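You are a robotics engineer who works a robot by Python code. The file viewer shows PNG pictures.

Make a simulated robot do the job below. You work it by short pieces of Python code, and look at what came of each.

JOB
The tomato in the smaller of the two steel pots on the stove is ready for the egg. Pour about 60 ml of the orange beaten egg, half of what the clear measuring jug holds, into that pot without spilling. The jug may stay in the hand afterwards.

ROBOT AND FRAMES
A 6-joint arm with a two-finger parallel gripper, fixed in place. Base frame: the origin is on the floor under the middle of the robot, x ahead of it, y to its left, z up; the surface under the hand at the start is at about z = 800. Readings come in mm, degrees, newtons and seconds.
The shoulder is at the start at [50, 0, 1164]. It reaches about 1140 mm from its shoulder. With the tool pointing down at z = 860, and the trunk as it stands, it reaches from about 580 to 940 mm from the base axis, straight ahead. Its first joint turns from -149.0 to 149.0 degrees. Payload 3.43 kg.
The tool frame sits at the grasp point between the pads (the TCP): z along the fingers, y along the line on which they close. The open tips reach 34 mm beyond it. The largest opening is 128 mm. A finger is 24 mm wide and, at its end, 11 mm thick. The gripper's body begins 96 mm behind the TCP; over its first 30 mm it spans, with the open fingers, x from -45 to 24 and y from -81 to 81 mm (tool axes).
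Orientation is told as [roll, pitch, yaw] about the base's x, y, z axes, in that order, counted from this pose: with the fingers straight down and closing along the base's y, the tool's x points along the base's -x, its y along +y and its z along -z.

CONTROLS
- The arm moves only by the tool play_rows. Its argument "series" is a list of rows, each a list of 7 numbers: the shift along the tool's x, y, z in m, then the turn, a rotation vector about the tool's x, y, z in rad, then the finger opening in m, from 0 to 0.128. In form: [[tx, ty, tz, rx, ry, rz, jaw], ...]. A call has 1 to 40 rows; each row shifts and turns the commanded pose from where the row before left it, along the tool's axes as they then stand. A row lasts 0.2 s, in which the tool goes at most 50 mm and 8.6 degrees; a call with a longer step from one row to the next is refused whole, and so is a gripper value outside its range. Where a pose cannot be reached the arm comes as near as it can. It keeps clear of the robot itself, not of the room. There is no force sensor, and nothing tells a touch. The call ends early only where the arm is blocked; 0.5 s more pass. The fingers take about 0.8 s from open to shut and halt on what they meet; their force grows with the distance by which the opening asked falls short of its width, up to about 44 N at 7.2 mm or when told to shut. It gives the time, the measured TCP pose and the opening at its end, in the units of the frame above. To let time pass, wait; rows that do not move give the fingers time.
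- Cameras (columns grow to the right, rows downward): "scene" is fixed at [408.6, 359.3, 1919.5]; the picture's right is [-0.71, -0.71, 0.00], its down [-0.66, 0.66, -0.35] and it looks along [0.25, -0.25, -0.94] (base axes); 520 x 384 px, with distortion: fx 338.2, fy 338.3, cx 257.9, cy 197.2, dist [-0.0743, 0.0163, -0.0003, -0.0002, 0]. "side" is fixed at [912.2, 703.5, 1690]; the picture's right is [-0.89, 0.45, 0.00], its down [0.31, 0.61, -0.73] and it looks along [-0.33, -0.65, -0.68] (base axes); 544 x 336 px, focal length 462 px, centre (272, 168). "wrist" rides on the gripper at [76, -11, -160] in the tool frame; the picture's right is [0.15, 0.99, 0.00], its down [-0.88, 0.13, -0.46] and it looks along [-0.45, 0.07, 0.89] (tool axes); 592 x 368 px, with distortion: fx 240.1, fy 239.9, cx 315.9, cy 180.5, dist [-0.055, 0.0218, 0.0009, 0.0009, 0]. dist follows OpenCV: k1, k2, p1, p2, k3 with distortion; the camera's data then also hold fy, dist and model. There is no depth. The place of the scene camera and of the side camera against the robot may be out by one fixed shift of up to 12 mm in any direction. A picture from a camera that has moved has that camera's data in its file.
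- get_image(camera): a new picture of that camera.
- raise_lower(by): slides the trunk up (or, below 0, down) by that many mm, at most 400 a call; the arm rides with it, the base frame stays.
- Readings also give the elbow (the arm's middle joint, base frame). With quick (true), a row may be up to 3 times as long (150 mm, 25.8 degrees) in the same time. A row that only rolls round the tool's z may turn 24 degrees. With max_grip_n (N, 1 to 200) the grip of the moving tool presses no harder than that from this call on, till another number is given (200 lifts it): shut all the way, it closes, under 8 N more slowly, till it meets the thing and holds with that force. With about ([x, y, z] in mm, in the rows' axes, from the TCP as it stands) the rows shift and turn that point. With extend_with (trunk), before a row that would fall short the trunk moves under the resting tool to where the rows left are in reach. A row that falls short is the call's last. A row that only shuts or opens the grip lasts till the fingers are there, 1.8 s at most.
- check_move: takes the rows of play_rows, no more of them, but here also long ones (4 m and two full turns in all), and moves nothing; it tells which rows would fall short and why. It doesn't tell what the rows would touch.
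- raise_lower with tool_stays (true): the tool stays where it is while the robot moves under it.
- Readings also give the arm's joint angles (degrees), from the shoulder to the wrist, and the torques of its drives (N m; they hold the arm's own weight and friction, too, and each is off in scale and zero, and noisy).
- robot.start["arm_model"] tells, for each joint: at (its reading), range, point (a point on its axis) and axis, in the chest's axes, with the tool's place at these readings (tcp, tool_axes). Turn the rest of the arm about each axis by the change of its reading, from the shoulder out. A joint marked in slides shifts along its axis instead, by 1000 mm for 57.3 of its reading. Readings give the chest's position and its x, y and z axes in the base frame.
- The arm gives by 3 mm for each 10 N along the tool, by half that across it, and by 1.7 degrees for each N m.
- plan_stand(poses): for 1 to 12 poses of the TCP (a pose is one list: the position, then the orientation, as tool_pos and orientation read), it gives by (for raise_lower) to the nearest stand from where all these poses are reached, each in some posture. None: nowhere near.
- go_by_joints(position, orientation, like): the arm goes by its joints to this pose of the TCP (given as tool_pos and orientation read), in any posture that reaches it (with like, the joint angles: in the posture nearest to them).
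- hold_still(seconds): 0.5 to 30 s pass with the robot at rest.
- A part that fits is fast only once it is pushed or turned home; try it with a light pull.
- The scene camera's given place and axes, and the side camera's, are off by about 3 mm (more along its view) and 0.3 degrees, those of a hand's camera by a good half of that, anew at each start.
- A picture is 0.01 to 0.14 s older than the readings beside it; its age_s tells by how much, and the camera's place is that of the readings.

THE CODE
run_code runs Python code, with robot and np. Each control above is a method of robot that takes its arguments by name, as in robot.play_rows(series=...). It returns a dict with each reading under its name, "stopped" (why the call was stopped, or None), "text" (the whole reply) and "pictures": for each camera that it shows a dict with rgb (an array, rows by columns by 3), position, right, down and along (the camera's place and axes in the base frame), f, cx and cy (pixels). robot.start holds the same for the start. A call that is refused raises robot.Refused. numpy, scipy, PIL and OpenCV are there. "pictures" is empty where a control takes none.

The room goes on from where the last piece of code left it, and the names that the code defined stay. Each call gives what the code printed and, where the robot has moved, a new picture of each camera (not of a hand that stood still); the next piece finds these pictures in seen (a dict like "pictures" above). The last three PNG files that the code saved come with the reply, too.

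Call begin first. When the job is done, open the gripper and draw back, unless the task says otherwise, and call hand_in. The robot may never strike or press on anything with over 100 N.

Request:
begin()

```text
The code runs in /workdir/runs/start0.
clock: 0.0
tool_pos: [767.3, 295.1, 1126.3]
orientation: [0.1, 0.0, 0.0]
finger_gap: 127.9
joint angles: [-22.4, 105.0, 0.0, 16.2, 0.0, -105.0, 22.4]
joint torques: [-0.58, 20.28, 0.4, 8.84, -0.31, -0.03, 0.02]
elbow: [676.5, 257.4, 1346.6]
trunk travel left (down, up): [-639.0, 71.0]
chest position: [1.8, 0.5, 1164.1]
chest axes: [[1.0, -0.0002, 0.0001], [0.0002, 1.0, 0.0], [-0.0001, 0.0, 1.0]]
at 0 s; pictures: scene, wrist, side
```

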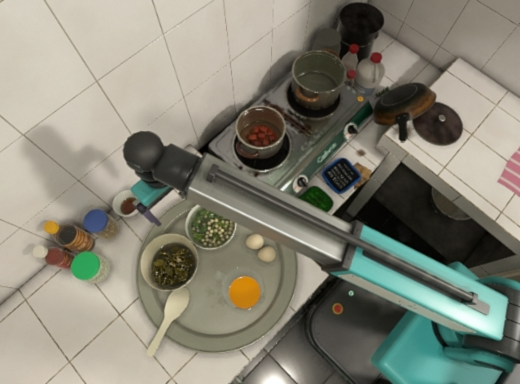

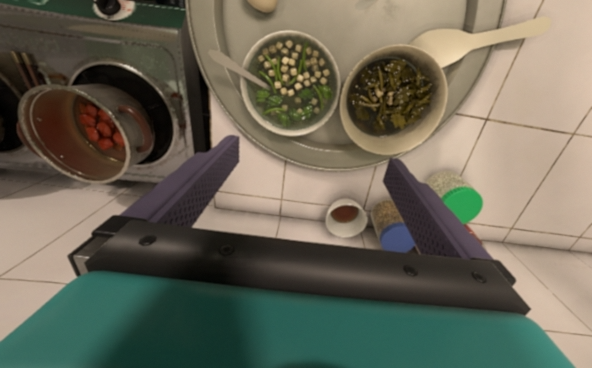

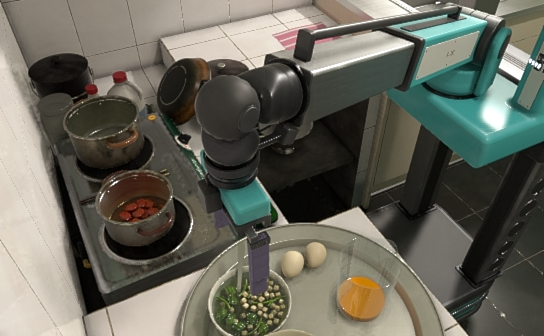

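```python
import cv2, json
from PIL import Image
s=robot.start
print(s.keys())
print(s['arm_model'])
for k,p in s['pictures'].items():
    print(k,{a:b for a,b in p.items() if a!='rgb'})
    Image.fromarray(p['rgb']).resize((p['rgb'].shape[1]*3,p['rgb'].shape[0]*3),Image.LANCZOS).save(k+'_big.png')
```

```text
dict_keys(['stopped', 'text', 'clock', 'tool_pos', 'orientation', 'finger_gap', 'joint angles', 'joint torques', 'elbow', 'trunk travel left (down, up)', 'chest position', 'chest axes', 'pictures', 'arm_model'])
{'at': [-22.36, 105.02, 0.0, 16.2, 0.0, -105.02, 22.37], 'range': [[-147.0, 147.0], [38.0, 138.0], [0.0, 0.0], [0.0, 22.0], [-164.0, 164.0], [-115.0, 115.0], [-172.0, 172.0]], 'point': [[50.1, 0.0, -129.8], [50.1, 0.0, 0.2], [407.4, 146.9, 103.8], [677.8, 258.2, 182.2], [677.8, 258.2, 182.2], [767.1, 294.9, 208.1], [767.1, 294.9, 143.1]], 'axis': [[-0.0001, 0.0, -1.0], [0.3805, -0.9248, -0.0001], [0.0, 0.0, 0.0], [0.8932, 0.3675, 0.2591], [0.8932, 0.3675, 0.2591], [0.3805, -0.9248, 0.0], [-0.0001, 0.0, -1.0]], 'slides': [False, False, False, True, False, False, False], 'tcp': [767.1, 294.9, -37.9], 'tool_axes': [[-1.0, 0.0002, 0.0001], [0.0002, 1.0, 0.0], [-0.0001, 0.0, -1.0]]}
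scene {'position': array([ 408.6,  359.3, 1919.5]), 'right': array([-0.7058, -0.7084,  0.    ]), 'down': array([-0.6628,  0.6605, -0.3528]), 'along': array([ 0.2499, -0.249 , -0.9357]), 'f': 338.2, 'cx': 257.9, 'cy': 197.2, 'fy': 338.3, 'dist': array([-0.0743,  0.0163, -0.0003, -0.0002,  0.    ]), 'model': 'radial', 'age_s': 0.106}
wrist {'position': array([ 691.7,  283.2, 1284.9]), 'right': array([-1.458e-01,  9.893e-01,  9.000e-04]), 'down': array([0.8811, 0.1294, 0.455 ]), 'along': array([ 0.4501,  0.0672, -0.8905]), 'f': 240.1, 'cx': 315.9, 'cy': 180.5, 'fy': 239.9, 'dist': array([-0.055 ,  0.0218,  0.0009,  0.0009,  0.    ]), 'model': 'radial', 'age_s': 0.091}
side {'position': array([ 912.2,  703.5, 1690. ]), 'right': array([-0.8932,  0.4498,  0.    ]), 'down': array([ 0.3065,  0.6087, -0.7318]), 'along': array([-0.3291, -0.6536, -0.6815]), 'f': 461.6, 'cx': 272.0, 'cy': 168.0, 'age_s': 0.102}
at 0 s; pictures: scene_big.png, wrist_big.png, side_big.png
```

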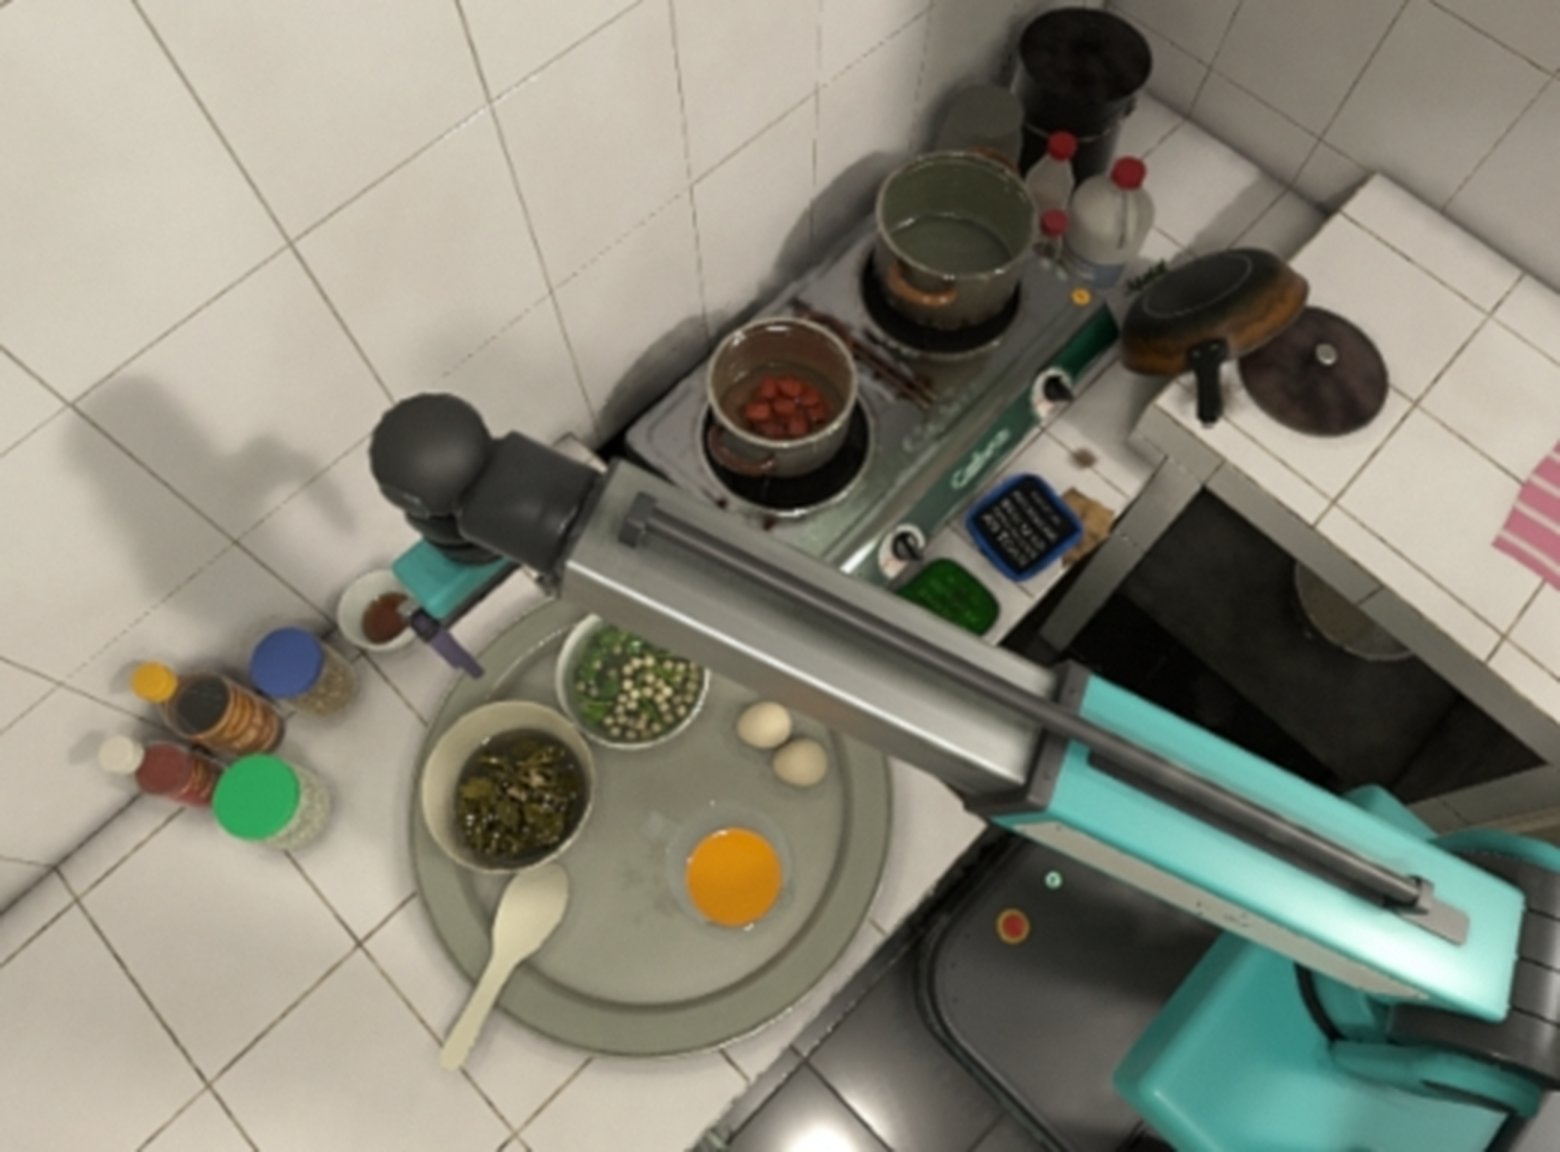

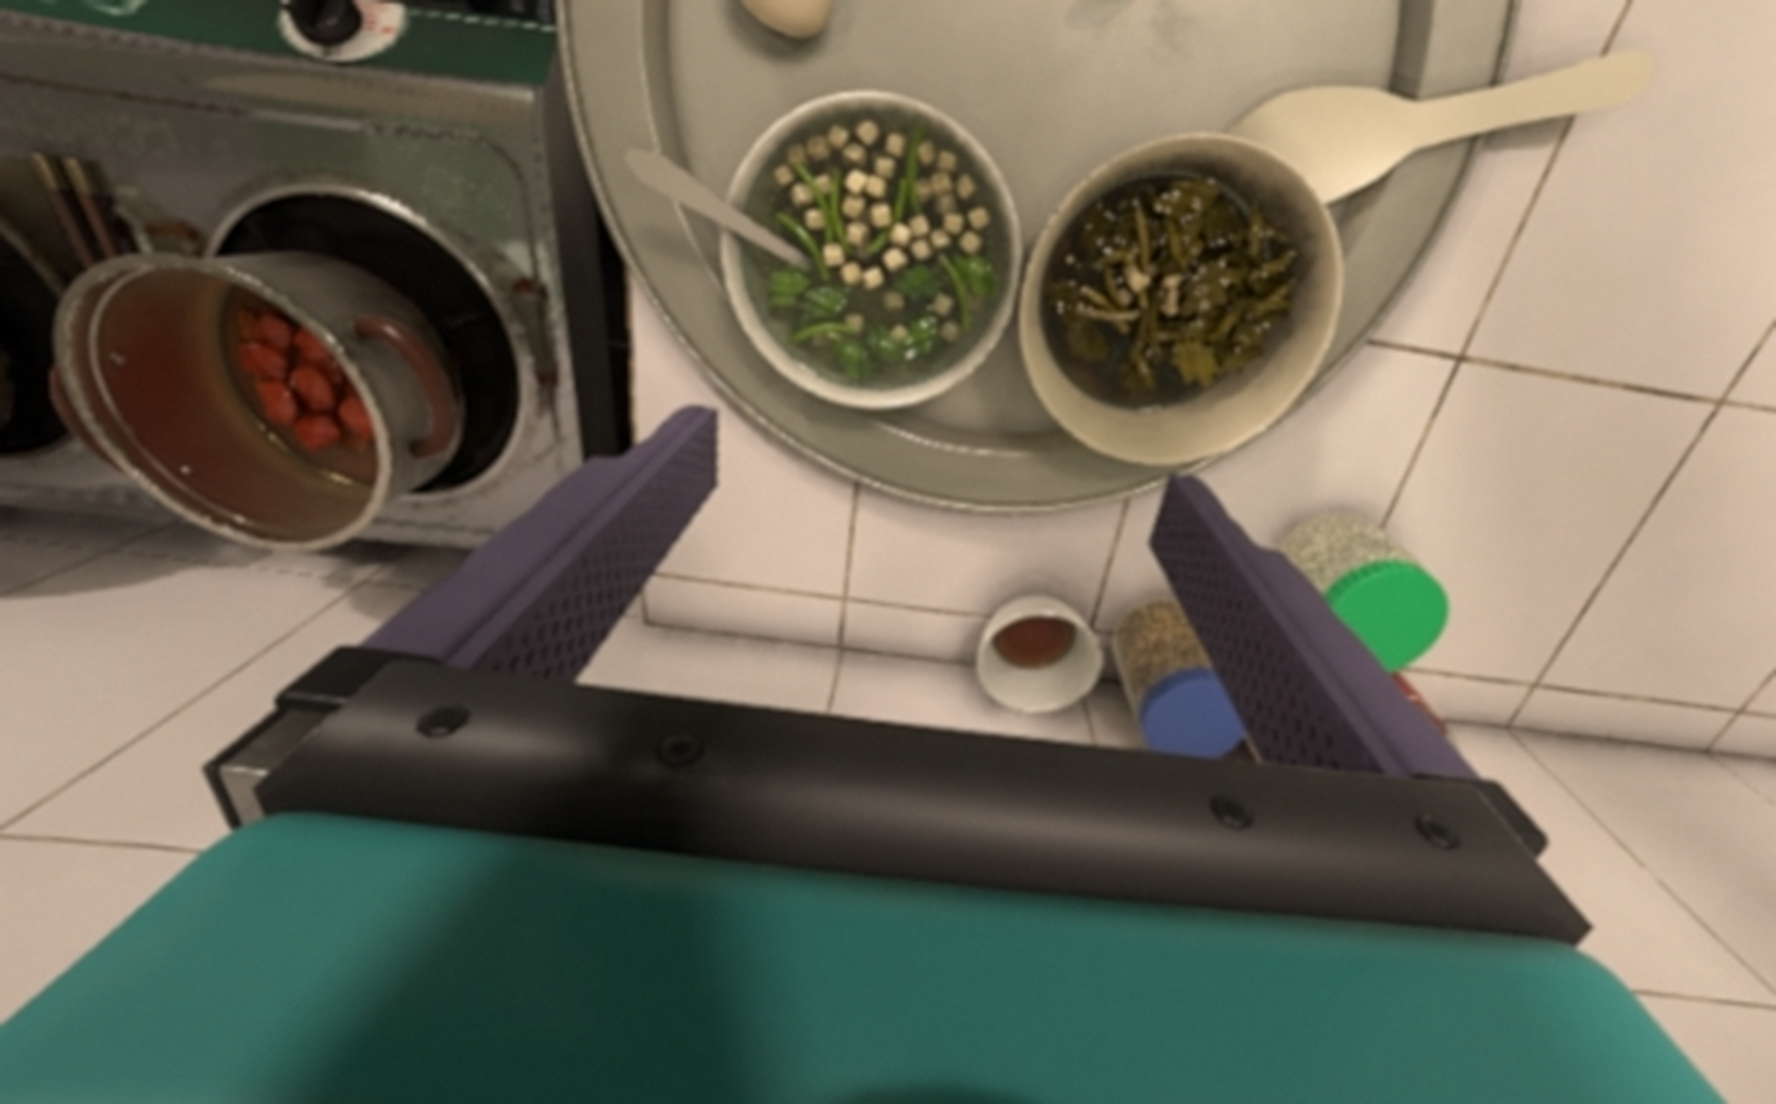

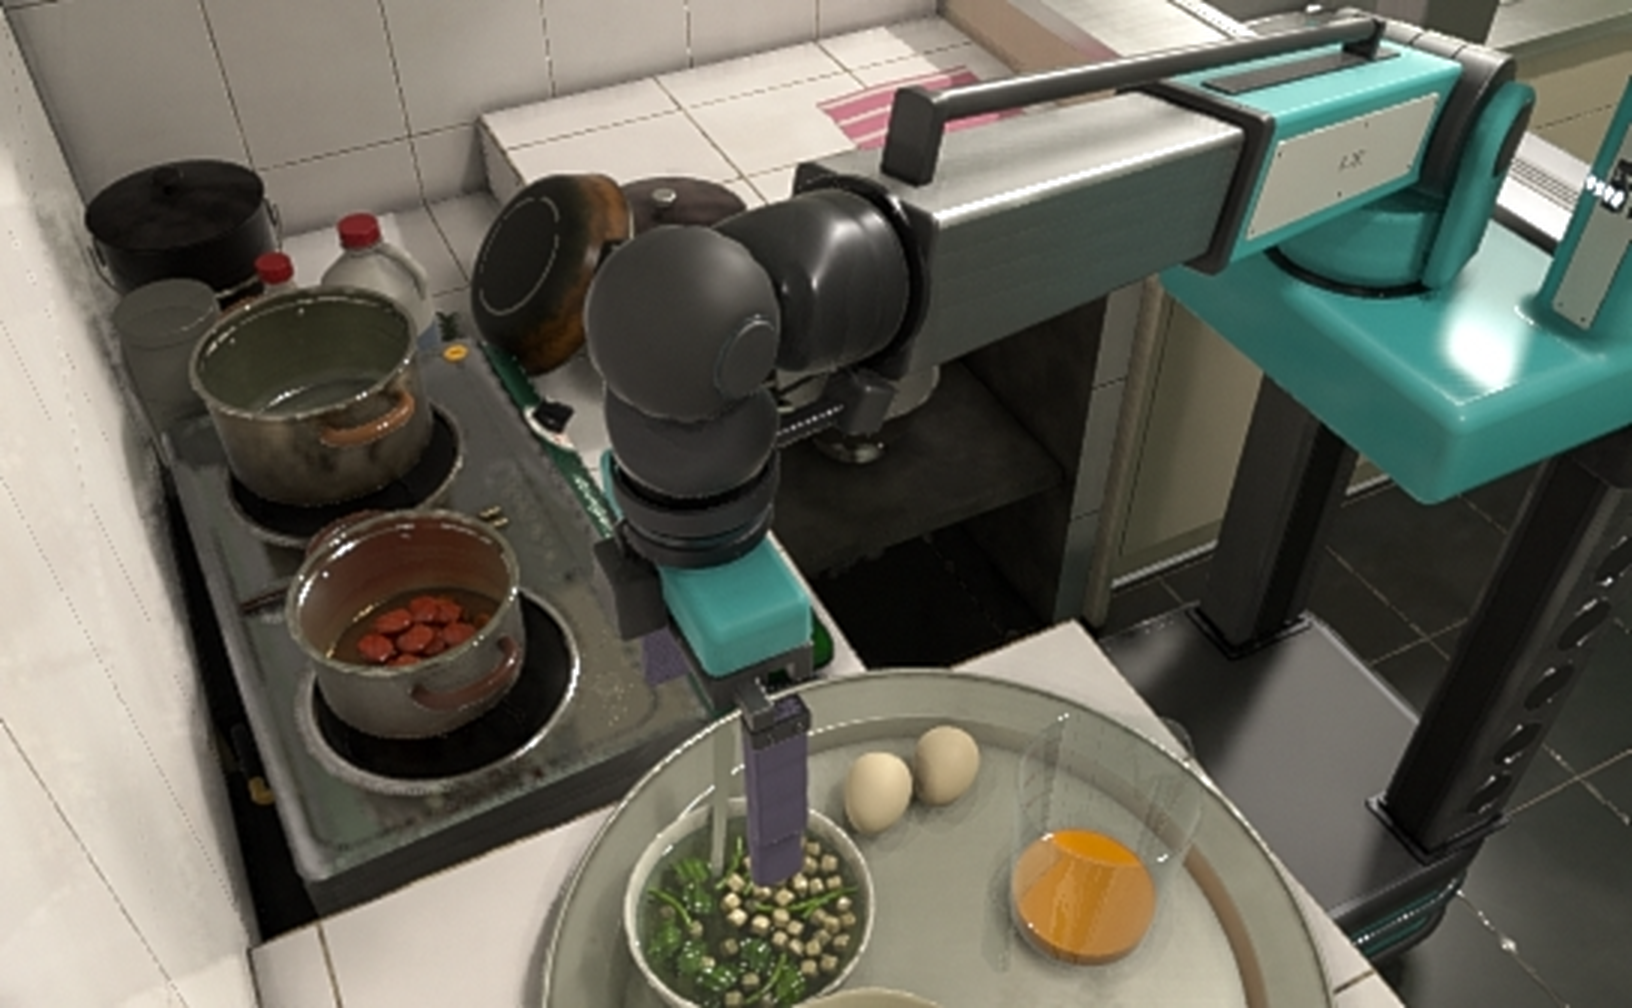

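```python
from scipy.spatial.transform import Rotation as Rot
from scipy.optimize import least_squares
def Kd(p):
    K=np.array([[p['f'],0,p['cx']],[0,p.get('fy',p['f']),p['cy']],[0,0,1.]])
    d=np.array(p.get('dist',np.zeros(5)),float)
    return K,d
def Rc(p): return np.array([p['right'],p['down'],p['along']],float)
def ray(p,u,v):
    K,d=Kd(p)
    x=cv2.undistortPointsIter(np.array([[[u,v]]],float),K,d,None,None,(3,100,1e-9))[0,0]
    r=Rc(p).T@np.array([x[0],x[1],1.]); return np.array(p['position'],float),r/np.linalg.norm(r)
def proj(p,X):
    X=np.atleast_2d(np.array(X,float)); K,d=Kd(p)
    c=(X-np.array(p['position']))@Rc(p).T
    return cv2.projectPoints(c.reshape(-1,1,3),np.zeros(3),np.zeros(3),K,d)[0].reshape(-1,2)
def onz(p,u,v,z):
    o,r=ray(p,u,v); return o+r*(z-o[2])/r[2]
def tri(*obs):
    A=np.zeros((3,3));b=np.zeros(3);rs=[]
    for p,u,v in obs:
        o,r=ray(p,u,v);M=np.eye(3)-np.outer(r,r);A+=M;b+=M@o;rs.append((o,M))
    X=np.linalg.solve(A,b); return X,[np.linalg.norm(M@(X-o)) for o,M in rs]
def crop(p,box,sc,name,gain=None,pts=None):
    x0,y0,x1,y1=box
    im=p['rgb'][y0:y1,x0:x1]
    if gain is not None:
        im=np.clip((im.astype(float)-gain[0])*255/(gain[1]-gain[0]),0,255).astype(np.uint8)
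    im=cv2.resize(im,None,fx=sc,fy=sc,interpolation=cv2.INTER_CUBIC)
    im=np.ascontiguousarray(im)
    step=10 if sc>=5 else 20
    for x in range((x0+step-1)//step*step,x1,step):
        X=int((x-x0+.5)*sc); cv2.line(im,(X,0),(X,8),(0,0,255),1); cv2.putText(im,str(x),(X-12,20),0,0.4,(0,0,255),1)
    for y in range((y0+step-1)//step*step,y1,step):
        Y=int((y-y0+.5)*sc); cv2.line(im,(0,Y),(8,Y),(0,0,255),1); cv2.putText(im,str(y),(10,Y+4),0,0.4,(0,0,255),1)
    if pts is not None:
        for u,v in pts: cv2.circle(im,(int((u-x0+.5)*sc),int((v-y0+.5)*sc)),1,(0,255,0),-1)
    Image.fromarray(im).save(name)
P0=s['pictures']
crop(P0['scene'],(205,250,285,330),12,'a.png',gain=(80,200))
crop(P0['side'],(320,225,420,335),10,'b.png',gain=(60,220))
print(tri((P0['scene'],244.3,292.3),(P0['side'],361,296.5)))
print('egg',tri((P0['scene'],254.5,241.3),(P0['side'],292.3,264)),tri((P0['scene'],266.3,253.7),(P0['side'],315.3,254.7)))
print('pot',tri((P0['scene'],260.3,126.7),(P0['side'],134.3,196.5),(P0['wrist'],73,134)))
```

```text
(array([506.48180389, 321.05021768, 831.13604015]), [np.float64(3.7700923801899373), np.float64(3.7700923801899426)])
egg (array([598.50521044, 185.48791196, 835.07792616]), [np.float64(2.403938022648623), np.float64(2.4039380226485263)]) (array([541.70735869, 188.20151193, 838.3455042 ]), [np.float64(1.8507835188872779), np.float64(1.8507835188872144)])
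pot (array([ 861.7152932 , -107.23721863,  900.79712187]), [np.float64(2.883021189318786), np.float64(4.178942101973946), np.float64(3.7482427994955487)])
at 0 s; pictures: a.png, b.png
```

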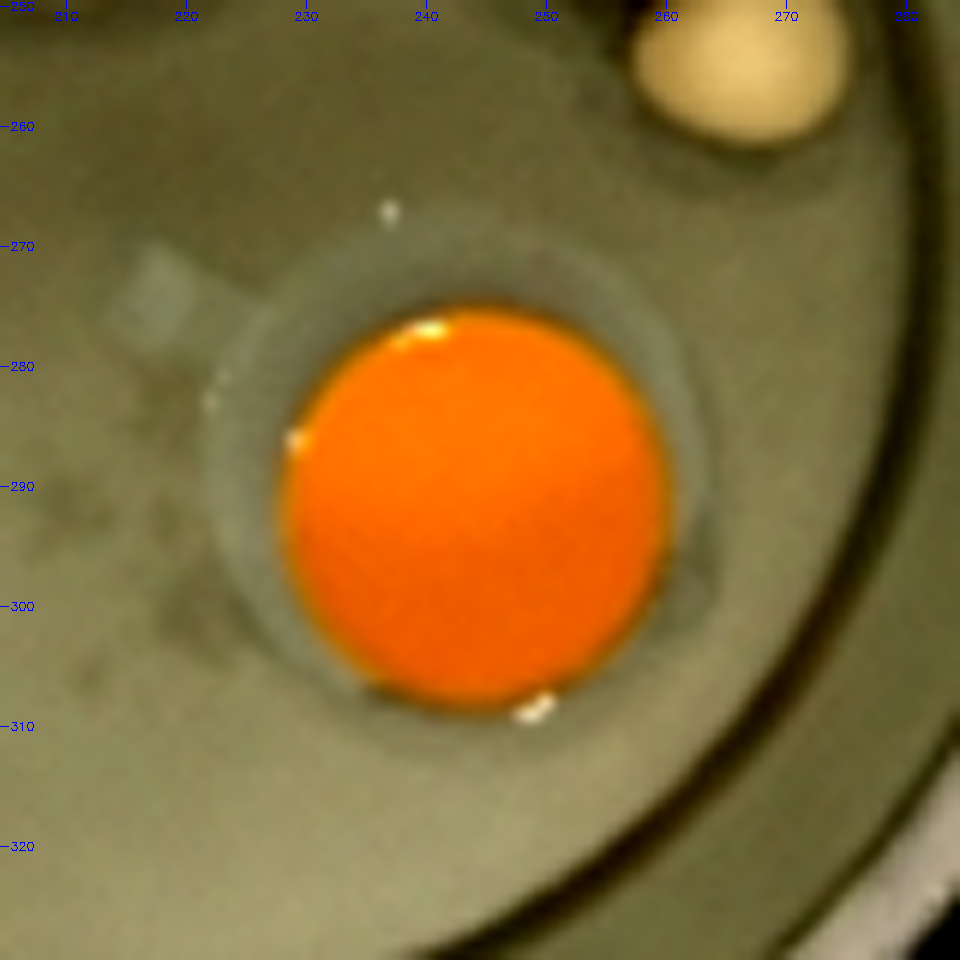

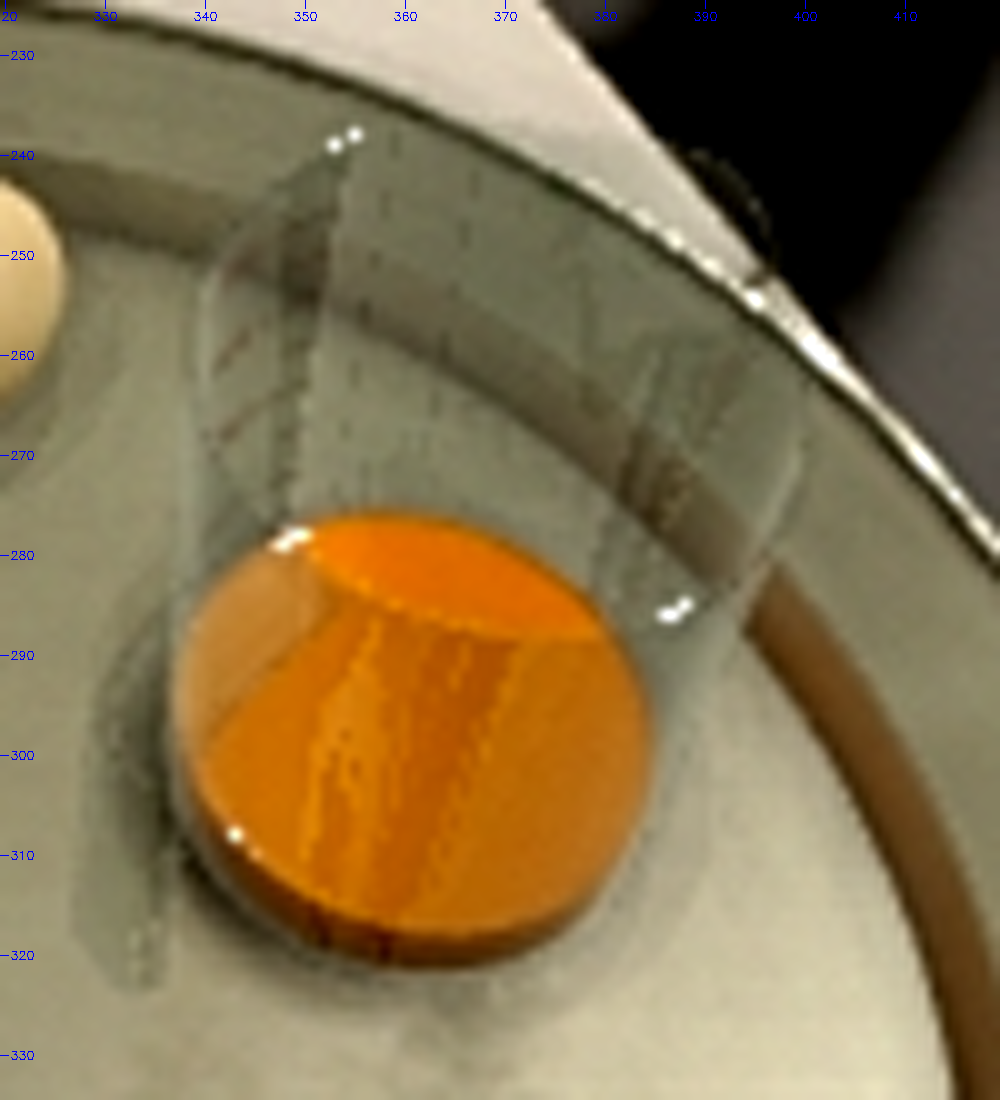

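```python
R0=np.diag([-1.,1,-1])
def o2R(o): return Rot.from_euler('xyz',o,degrees=True).as_matrix()@R0
def R2o(R): return Rot.from_matrix(R@R0.T).as_euler('xyz',degrees=True)
ST={'p':np.array(s['tool_pos'],float),'R':o2R(s['orientation']),'jaw':0.128,'last':s}
def rows_for(poses,jaw,p0=None,Rr=None):
    p=ST['p'].copy() if p0 is None else p0.copy(); R=ST['R'].copy() if Rr is None else Rr.copy(); rows=[]
    for (q,Q) in poses:
        t=R.T@(q-p)/1000; rv=Rot.from_matrix(R.T@Q).as_rotvec()
        rows.append([*map(float,t),*map(float,rv),float(jaw)]); p,R=q,Q
    return rows
def interp(p0,Ra,p1,Rb,v=30,w=5,smooth=True,about=None):
    rv=Rot.from_matrix(Ra.T@Rb).as_rotvec(); ang=np.degrees(np.linalg.norm(rv))
    a=np.zeros(3) if about is None else np.array(about,float)
    c0=p0+Ra@a; c1=p1+Rb@a
    L=max(np.linalg.norm(p1-p0),np.linalg.norm(c1-c0))
    n=max(1,int(np.ceil(max(L/v,ang/w)*(1.57 if smooth else 1))))
    out=[]
    for i in range(1,n+1):
        f=i/n
        if smooth: f=.5-.5*np.cos(np.pi*f)
        Q=Ra@Rot.from_rotvec(rv*f).as_matrix()
        out.append((c0+(c1-c0)*f-Q@a,Q))
    return out
def show(r):
    print('t',r['clock'],'pos',r['tool_pos'],'ori',r['orientation'],'gap',r['finger_gap'],'J',r['joint angles'],'stop',r['stopped'])
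def play(poses,jaw=None,quiet=False,**kw):
    if jaw is None: jaw=ST['jaw']
    for i in range(0,len(poses),40):
        ch=poses[i:i+40]
        r=robot.play_rows(series=rows_for(ch,jaw),**kw)
        ST['jaw']=jaw; ST['last']=r
        if r['stopped']:
            ST['p']=np.array(r['tool_pos'],float);ST['R']=o2R(r['orientation']); print(r['text']); raise RuntimeError('stopped')
        ST['p'],ST['R']=ch[-1][0].copy(),ch[-1][1].copy()
    if not quiet: show(r)
    return r
def move(p,R=None,v=30,w=5,jaw=None,about=None,**kw):
    R=ST['R'] if R is None else (o2R(R) if np.ndim(R)==1 else R)
    return play(interp(ST['p'],ST['R'],np.array(p,float),R,v,w,about=about),jaw,**kw)
def chk(p,R=None):
    R=ST['R'] if R is None else (o2R(R) if np.ndim(R)==1 else R)
    print(robot.check_move(series=rows_for([(np.array(p,float),R)],ST['jaw']))['text'])
def pic(c): return robot.get_image(camera=c)['pictures'][c]
chk([570,332,1080],[0,0,0])
move([570,332,1080],[0,0,0])
W1=pic('wrist')
print(proj(W1,[506,321,830]))
crop(W1,(200,0,440,200),5,'a.png')
```

```text
every row is in reach
t 2.6 pos [570.0, 331.0, 1081.4] ori [0.1, -0.1, 0.0] gap 127.9 J [-32.6, 104.7, 0.0, 6.7, -0.1, -104.6, 32.6] stop None
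[[314.95776619  68.22845711]]
at 3 s; pictures: scene, wrist, side, a.png
```

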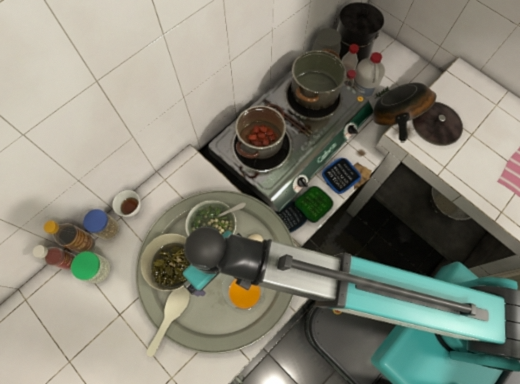

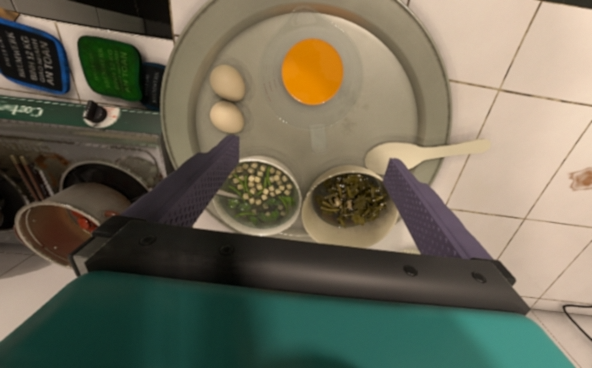

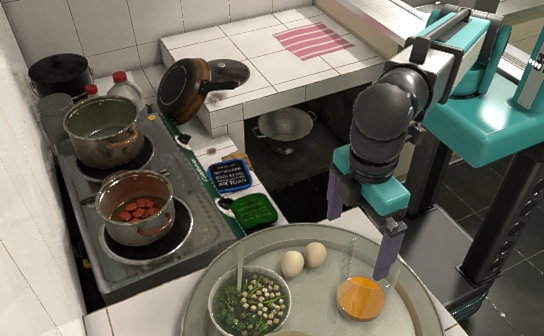

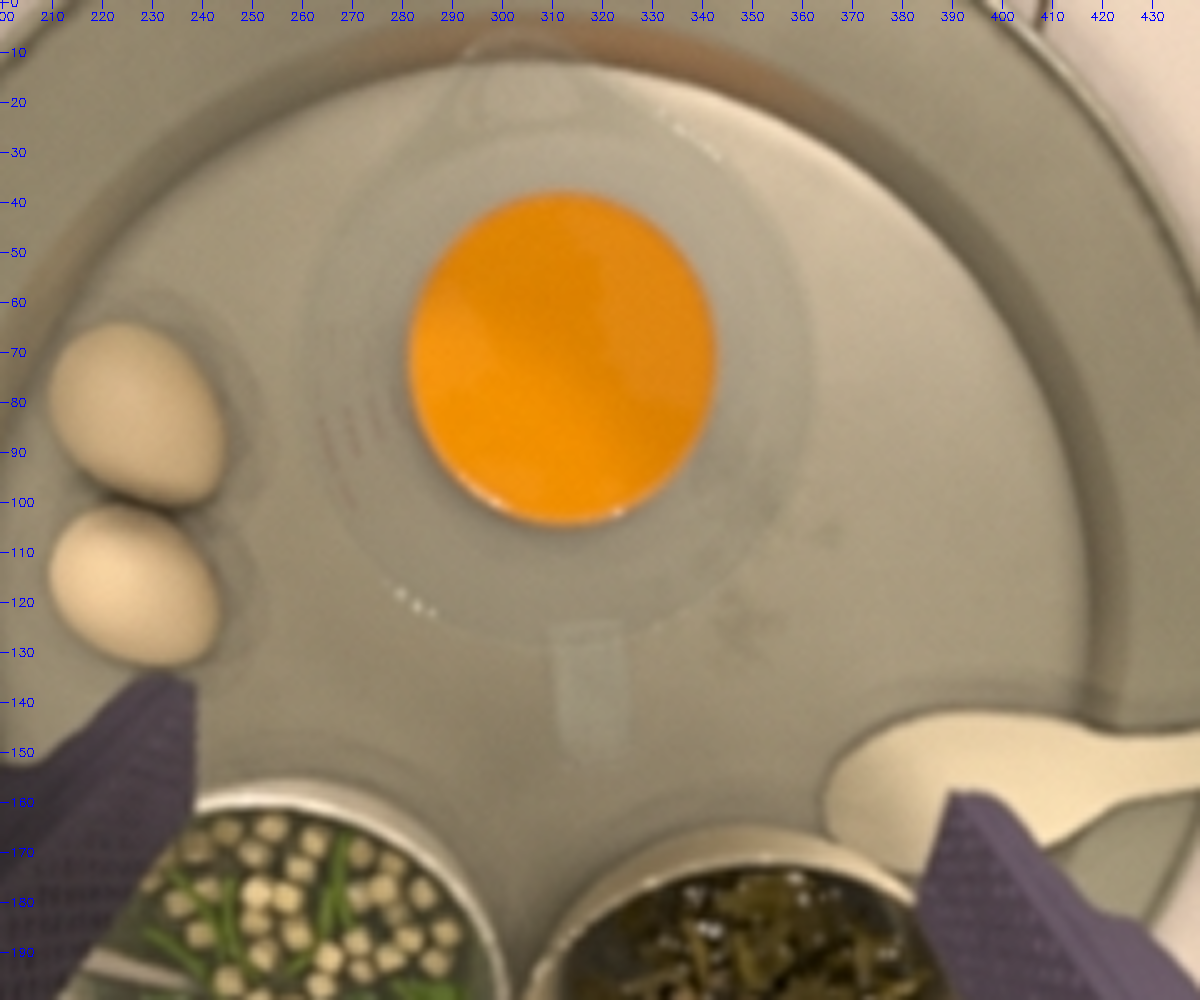

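```python
P1=dict(seen)
print('spoon tip',tri((P0['wrist'],210.5,52),(P1['scene'],244,204.5),(P1['side'],241,240)))
print('egg1',tri((P1['wrist'],227,117),(P0['side'],292.3,264)), tri((P1['wrist'],227,117),(P0['scene'],254.5,241.3)))
print('liq',tri((P1['wrist'],312,71),(P0['side'],361,296.5)))
print('counter corner',tri((P0['wrist'],215,208),(P1['scene'],191,145),(P1['side'],83,316)))
def Raz(az,el):
    a,e=np.radians([az,el])
    z=np.array([np.cos(a)*np.cos(e),np.sin(a)*np.cos(e),-np.sin(e)])
    x=np.array([np.cos(a)*np.sin(e),np.sin(a)*np.sin(e),np.cos(e)])
    return np.array([x,np.cross(z,x),z]).T
print(R2o(Raz(103,90)),R2o(Raz(103,20)))
poses=interp(ST['p'],ST['R'],np.array([580,200,1080.]),Raz(103,90))
poses+=interp(poses[-1][0],poses[-1][1],np.array([585,160,1020.]),Raz(103,25),w=8)
print(len(poses))
print(robot.check_move(series=rows_for(poses[:40],0.128))['text'])
```

```text
spoon tip (array([696.79149289, 137.18075057, 916.79675387]), [np.float64(5.2618092576885935), np.float64(7.347923859375781), np.float64(4.896235385093219)])
egg1 (array([600.38958756, 185.40533589, 837.12683468]), [np.float64(0.7393522964966072), np.float64(0.739352296496516)]) (array([595.06337194, 190.54851545, 851.76170545]), [np.float64(1.1730930315757657), np.float64(1.1730930315756998)])
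liq (array([509.8659575 , 317.7740663 , 832.53304222]), [np.float64(0.9777766399913729), np.float64(0.9777766399914939)])
counter corner (array([1037.55251978,   90.78302756,  809.21838564]), [np.float64(2.273735245558997), np.float64(7.213037608000478), np.float64(5.742162785561136)])
[  0.   0. -77.] [-1.27222187e-14  7.00000000e+01 -7.70000000e+01]
38
every row is in reach
at 3 s; pictures: scene, wrist, side
```

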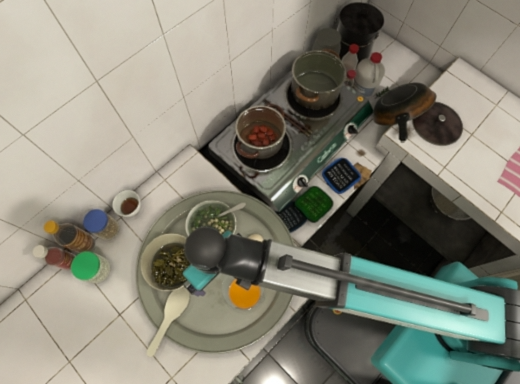

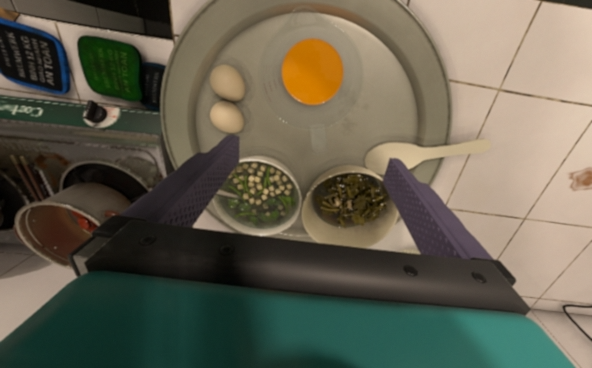

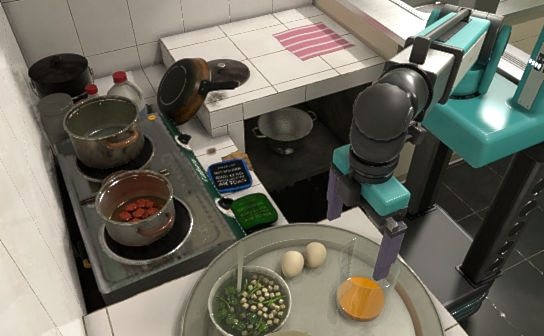

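```python
play(poses)
W2=pic('wrist')
print(proj(W2,[[510,318,830],[510,318,955]]))
crop(W2,(150,0,430,220),5,'a.png',gain=(60,220))
```

```text
t 10.4 pos [586.1, 158.4, 1021.6] ori [0.1, 64.8, -76.6] gap 127.9 J [5.7, 86.3, 0.0, 4.0, 62.6, -105.2, 78.2] stop None
[[287.67182958 162.99919136]
 [291.48075524 104.1309593 ]]
at 10 s; pictures: scene, wrist, side, a.png
```

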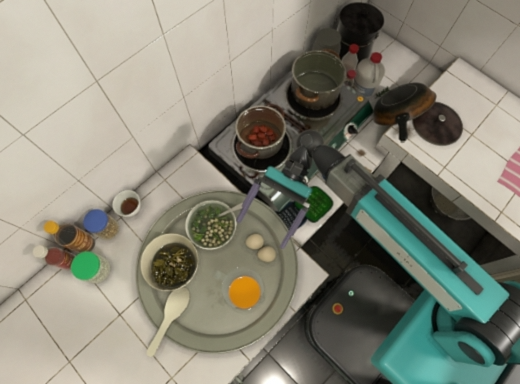

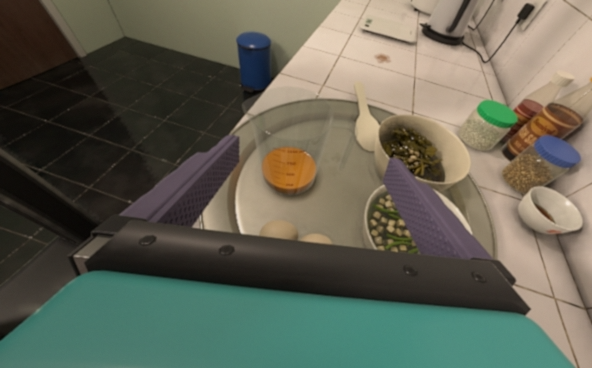

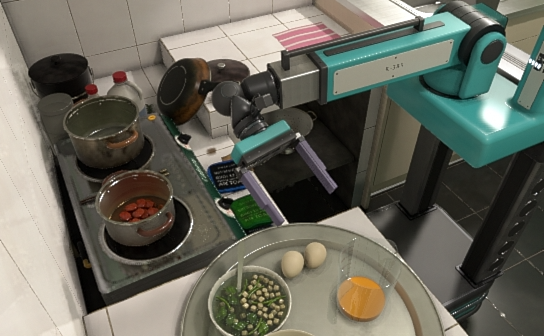

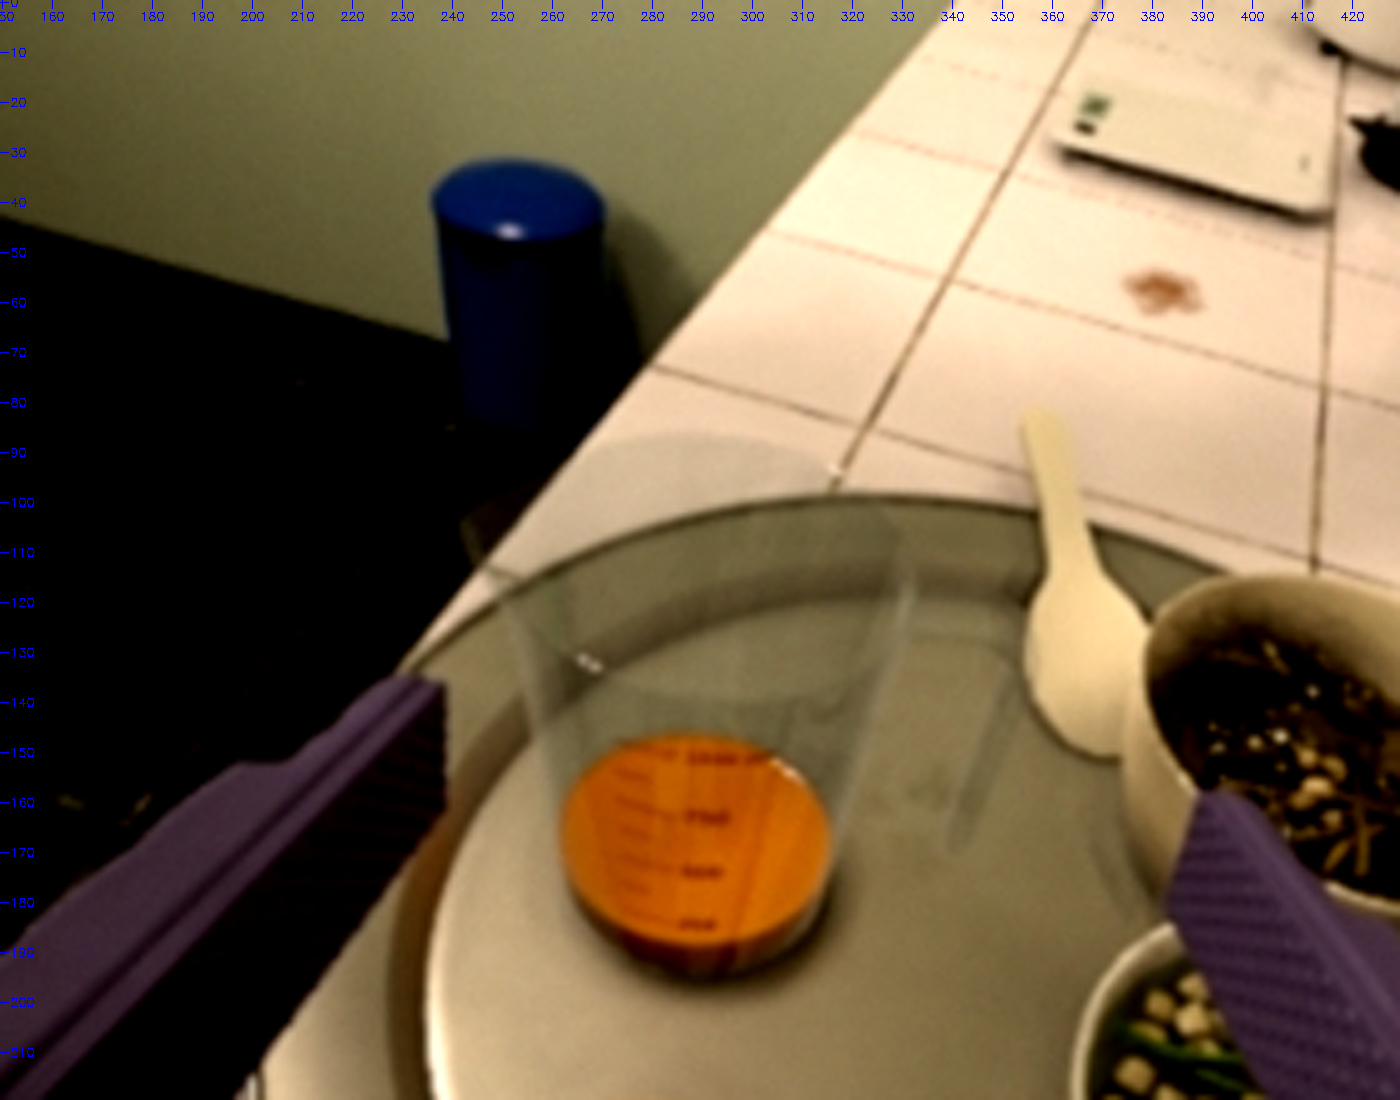

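```python
move([548,190,950],Raz(101,15),v=20)
def avg(c,n=4):
    ps=[pic(c) for i in range(n)]
    p=dict(ps[-1]); a=np.mean([q['rgb'].astype(float) for q in ps],0); p['rgb']=np.round(a).astype(np.uint8); p['f32']=a
    return p
W3=avg('wrist')
crop(W3,(220,20,420,220),6,'a.png',gain=(40,220))
```

```text
t 12.1 pos [546.7, 189.7, 950.2] ori [0.9, 75.0, -78.3] gap 127.9 J [4.6, 74.6, 0.0, 2.5, 71.2, -100.2, 70.6] stop None
at 12 s; pictures: scene, wrist, side, a.png
```

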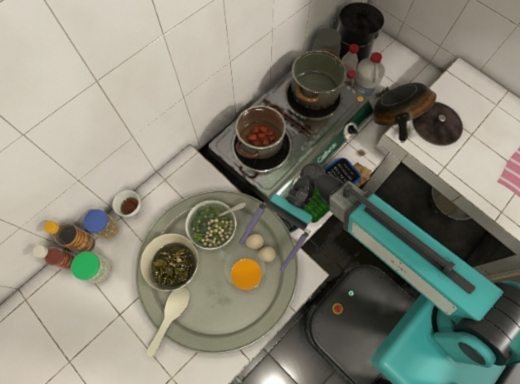

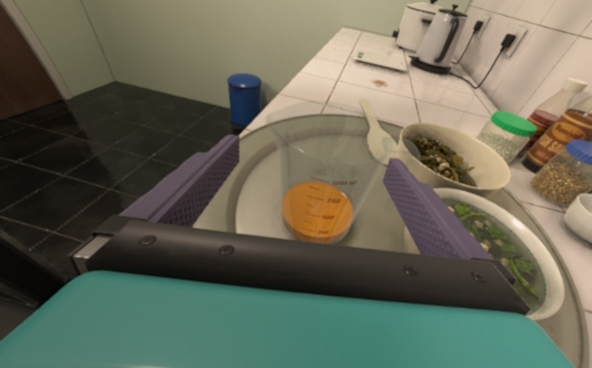

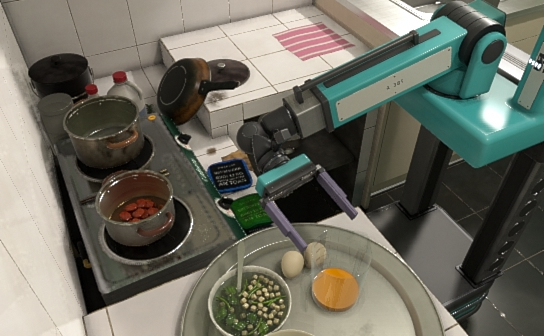

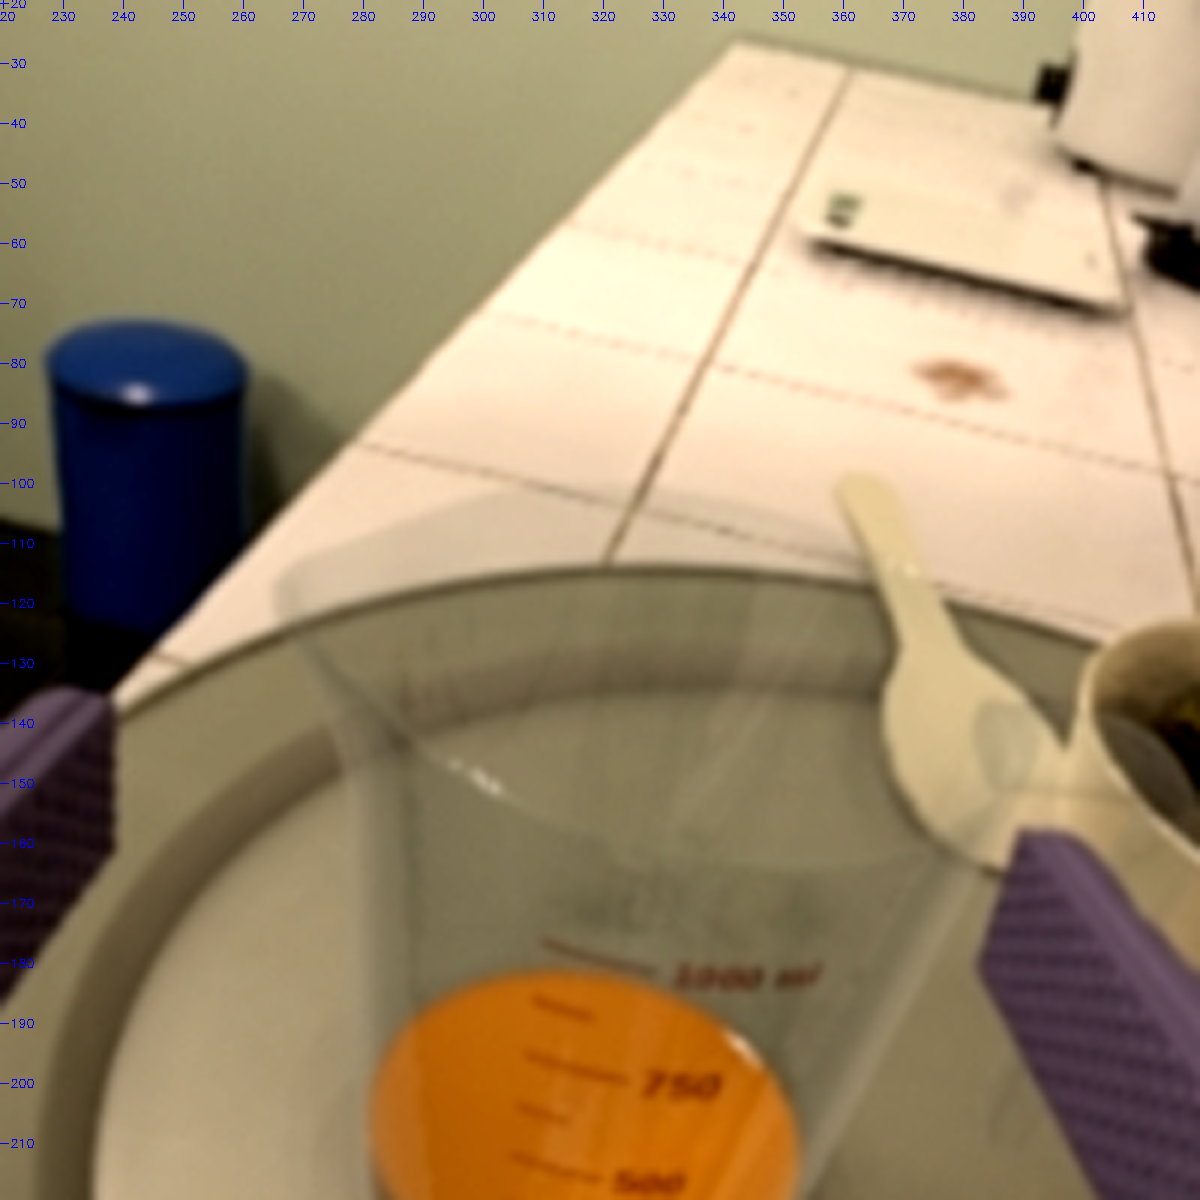

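```python
P3=dict(seen)
r=robot.hold_still(seconds=2); show(r); print(r['joint torques'])
S4=pic('scene');D4=pic('side');W4=pic('wrist')
def omask(p):
    a=p['rgb'].astype(float); return (a[...,0]-a[...,2]>95)&(a[...,1]>0.42*a[...,0])&(a[...,2]<0.5*a[...,0])
def ocen(p,box):
    m=omask(p); x0,y0,x1,y1=box; ys,xs=np.nonzero(m[y0:y1,x0:x1]); return xs.mean()+x0,ys.mean()+y0,len(xs)
for nm,(a,b) in dict(start=(P0['scene'],P0['side']),p3=(P3['scene'],P3['side']),now=(S4,D4)).items():
    c1=ocen(a,(210,240,290,330));c2=ocen(b,(300,250,400,336)); print(nm,c1,c2,tri((a,*c1[:2]),(b,*c2[:2])))
d1=np.abs(S4['rgb'].astype(int)-P0['scene']['rgb']).clip(0,63)*4
d2=np.abs(D4['rgb'].astype(int)-P0['side']['rgb']).clip(0,63)*4
Image.fromarray(cv2.resize(d1.astype(np.uint8),None,fx=2,fy=2)).save('a.png')
crop(D4,(240,180,420,336),6,'b.png')
crop(S4,(190,190,330,330),7,'c.png')
```

```text
t 14.1 pos [546.8, 189.5, 950.6] ori [0.9, 74.9, -78.2] gap 127.9 J [4.6, 74.7, 0.0, 2.5, 71.0, -100.3, 70.6] stop None
[-0.55, 14.52, 0.36, -7.74, 0.94, -0.41, 0.07]
start (np.float64(244.1312101910828), np.float64(291.88025477707004), 785) (np.float64(361.86356821589203), np.float64(297.5487256371814), 1334) (array([506.78011768, 321.9292291 , 830.00527671]), [np.float64(1.9703288885011336), np.float64(1.9703288885010652)])
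p3 (np.float64(245.81586021505376), np.float64(273.7540322580645), 744) (np.float64(335.3662704309064), np.float64(287.851411589896), 1346) (array([543.86803377, 278.30282326, 831.01097686]), [np.float64(2.802769296905789), np.float64(2.8027692969057627)])
now (np.float64(245.80671140939597), np.float64(273.7328859060403), 745) (np.float64(335.4307004470939), np.float64(287.8472429210134), 1342) (array([543.85943937, 278.36010446, 831.1728633 ]), [np.float64(2.7121031583453257), np.float64(2.712103158345197)])
at 14 s; pictures: scene, wrist, side, a.png, b.png, c.png
```

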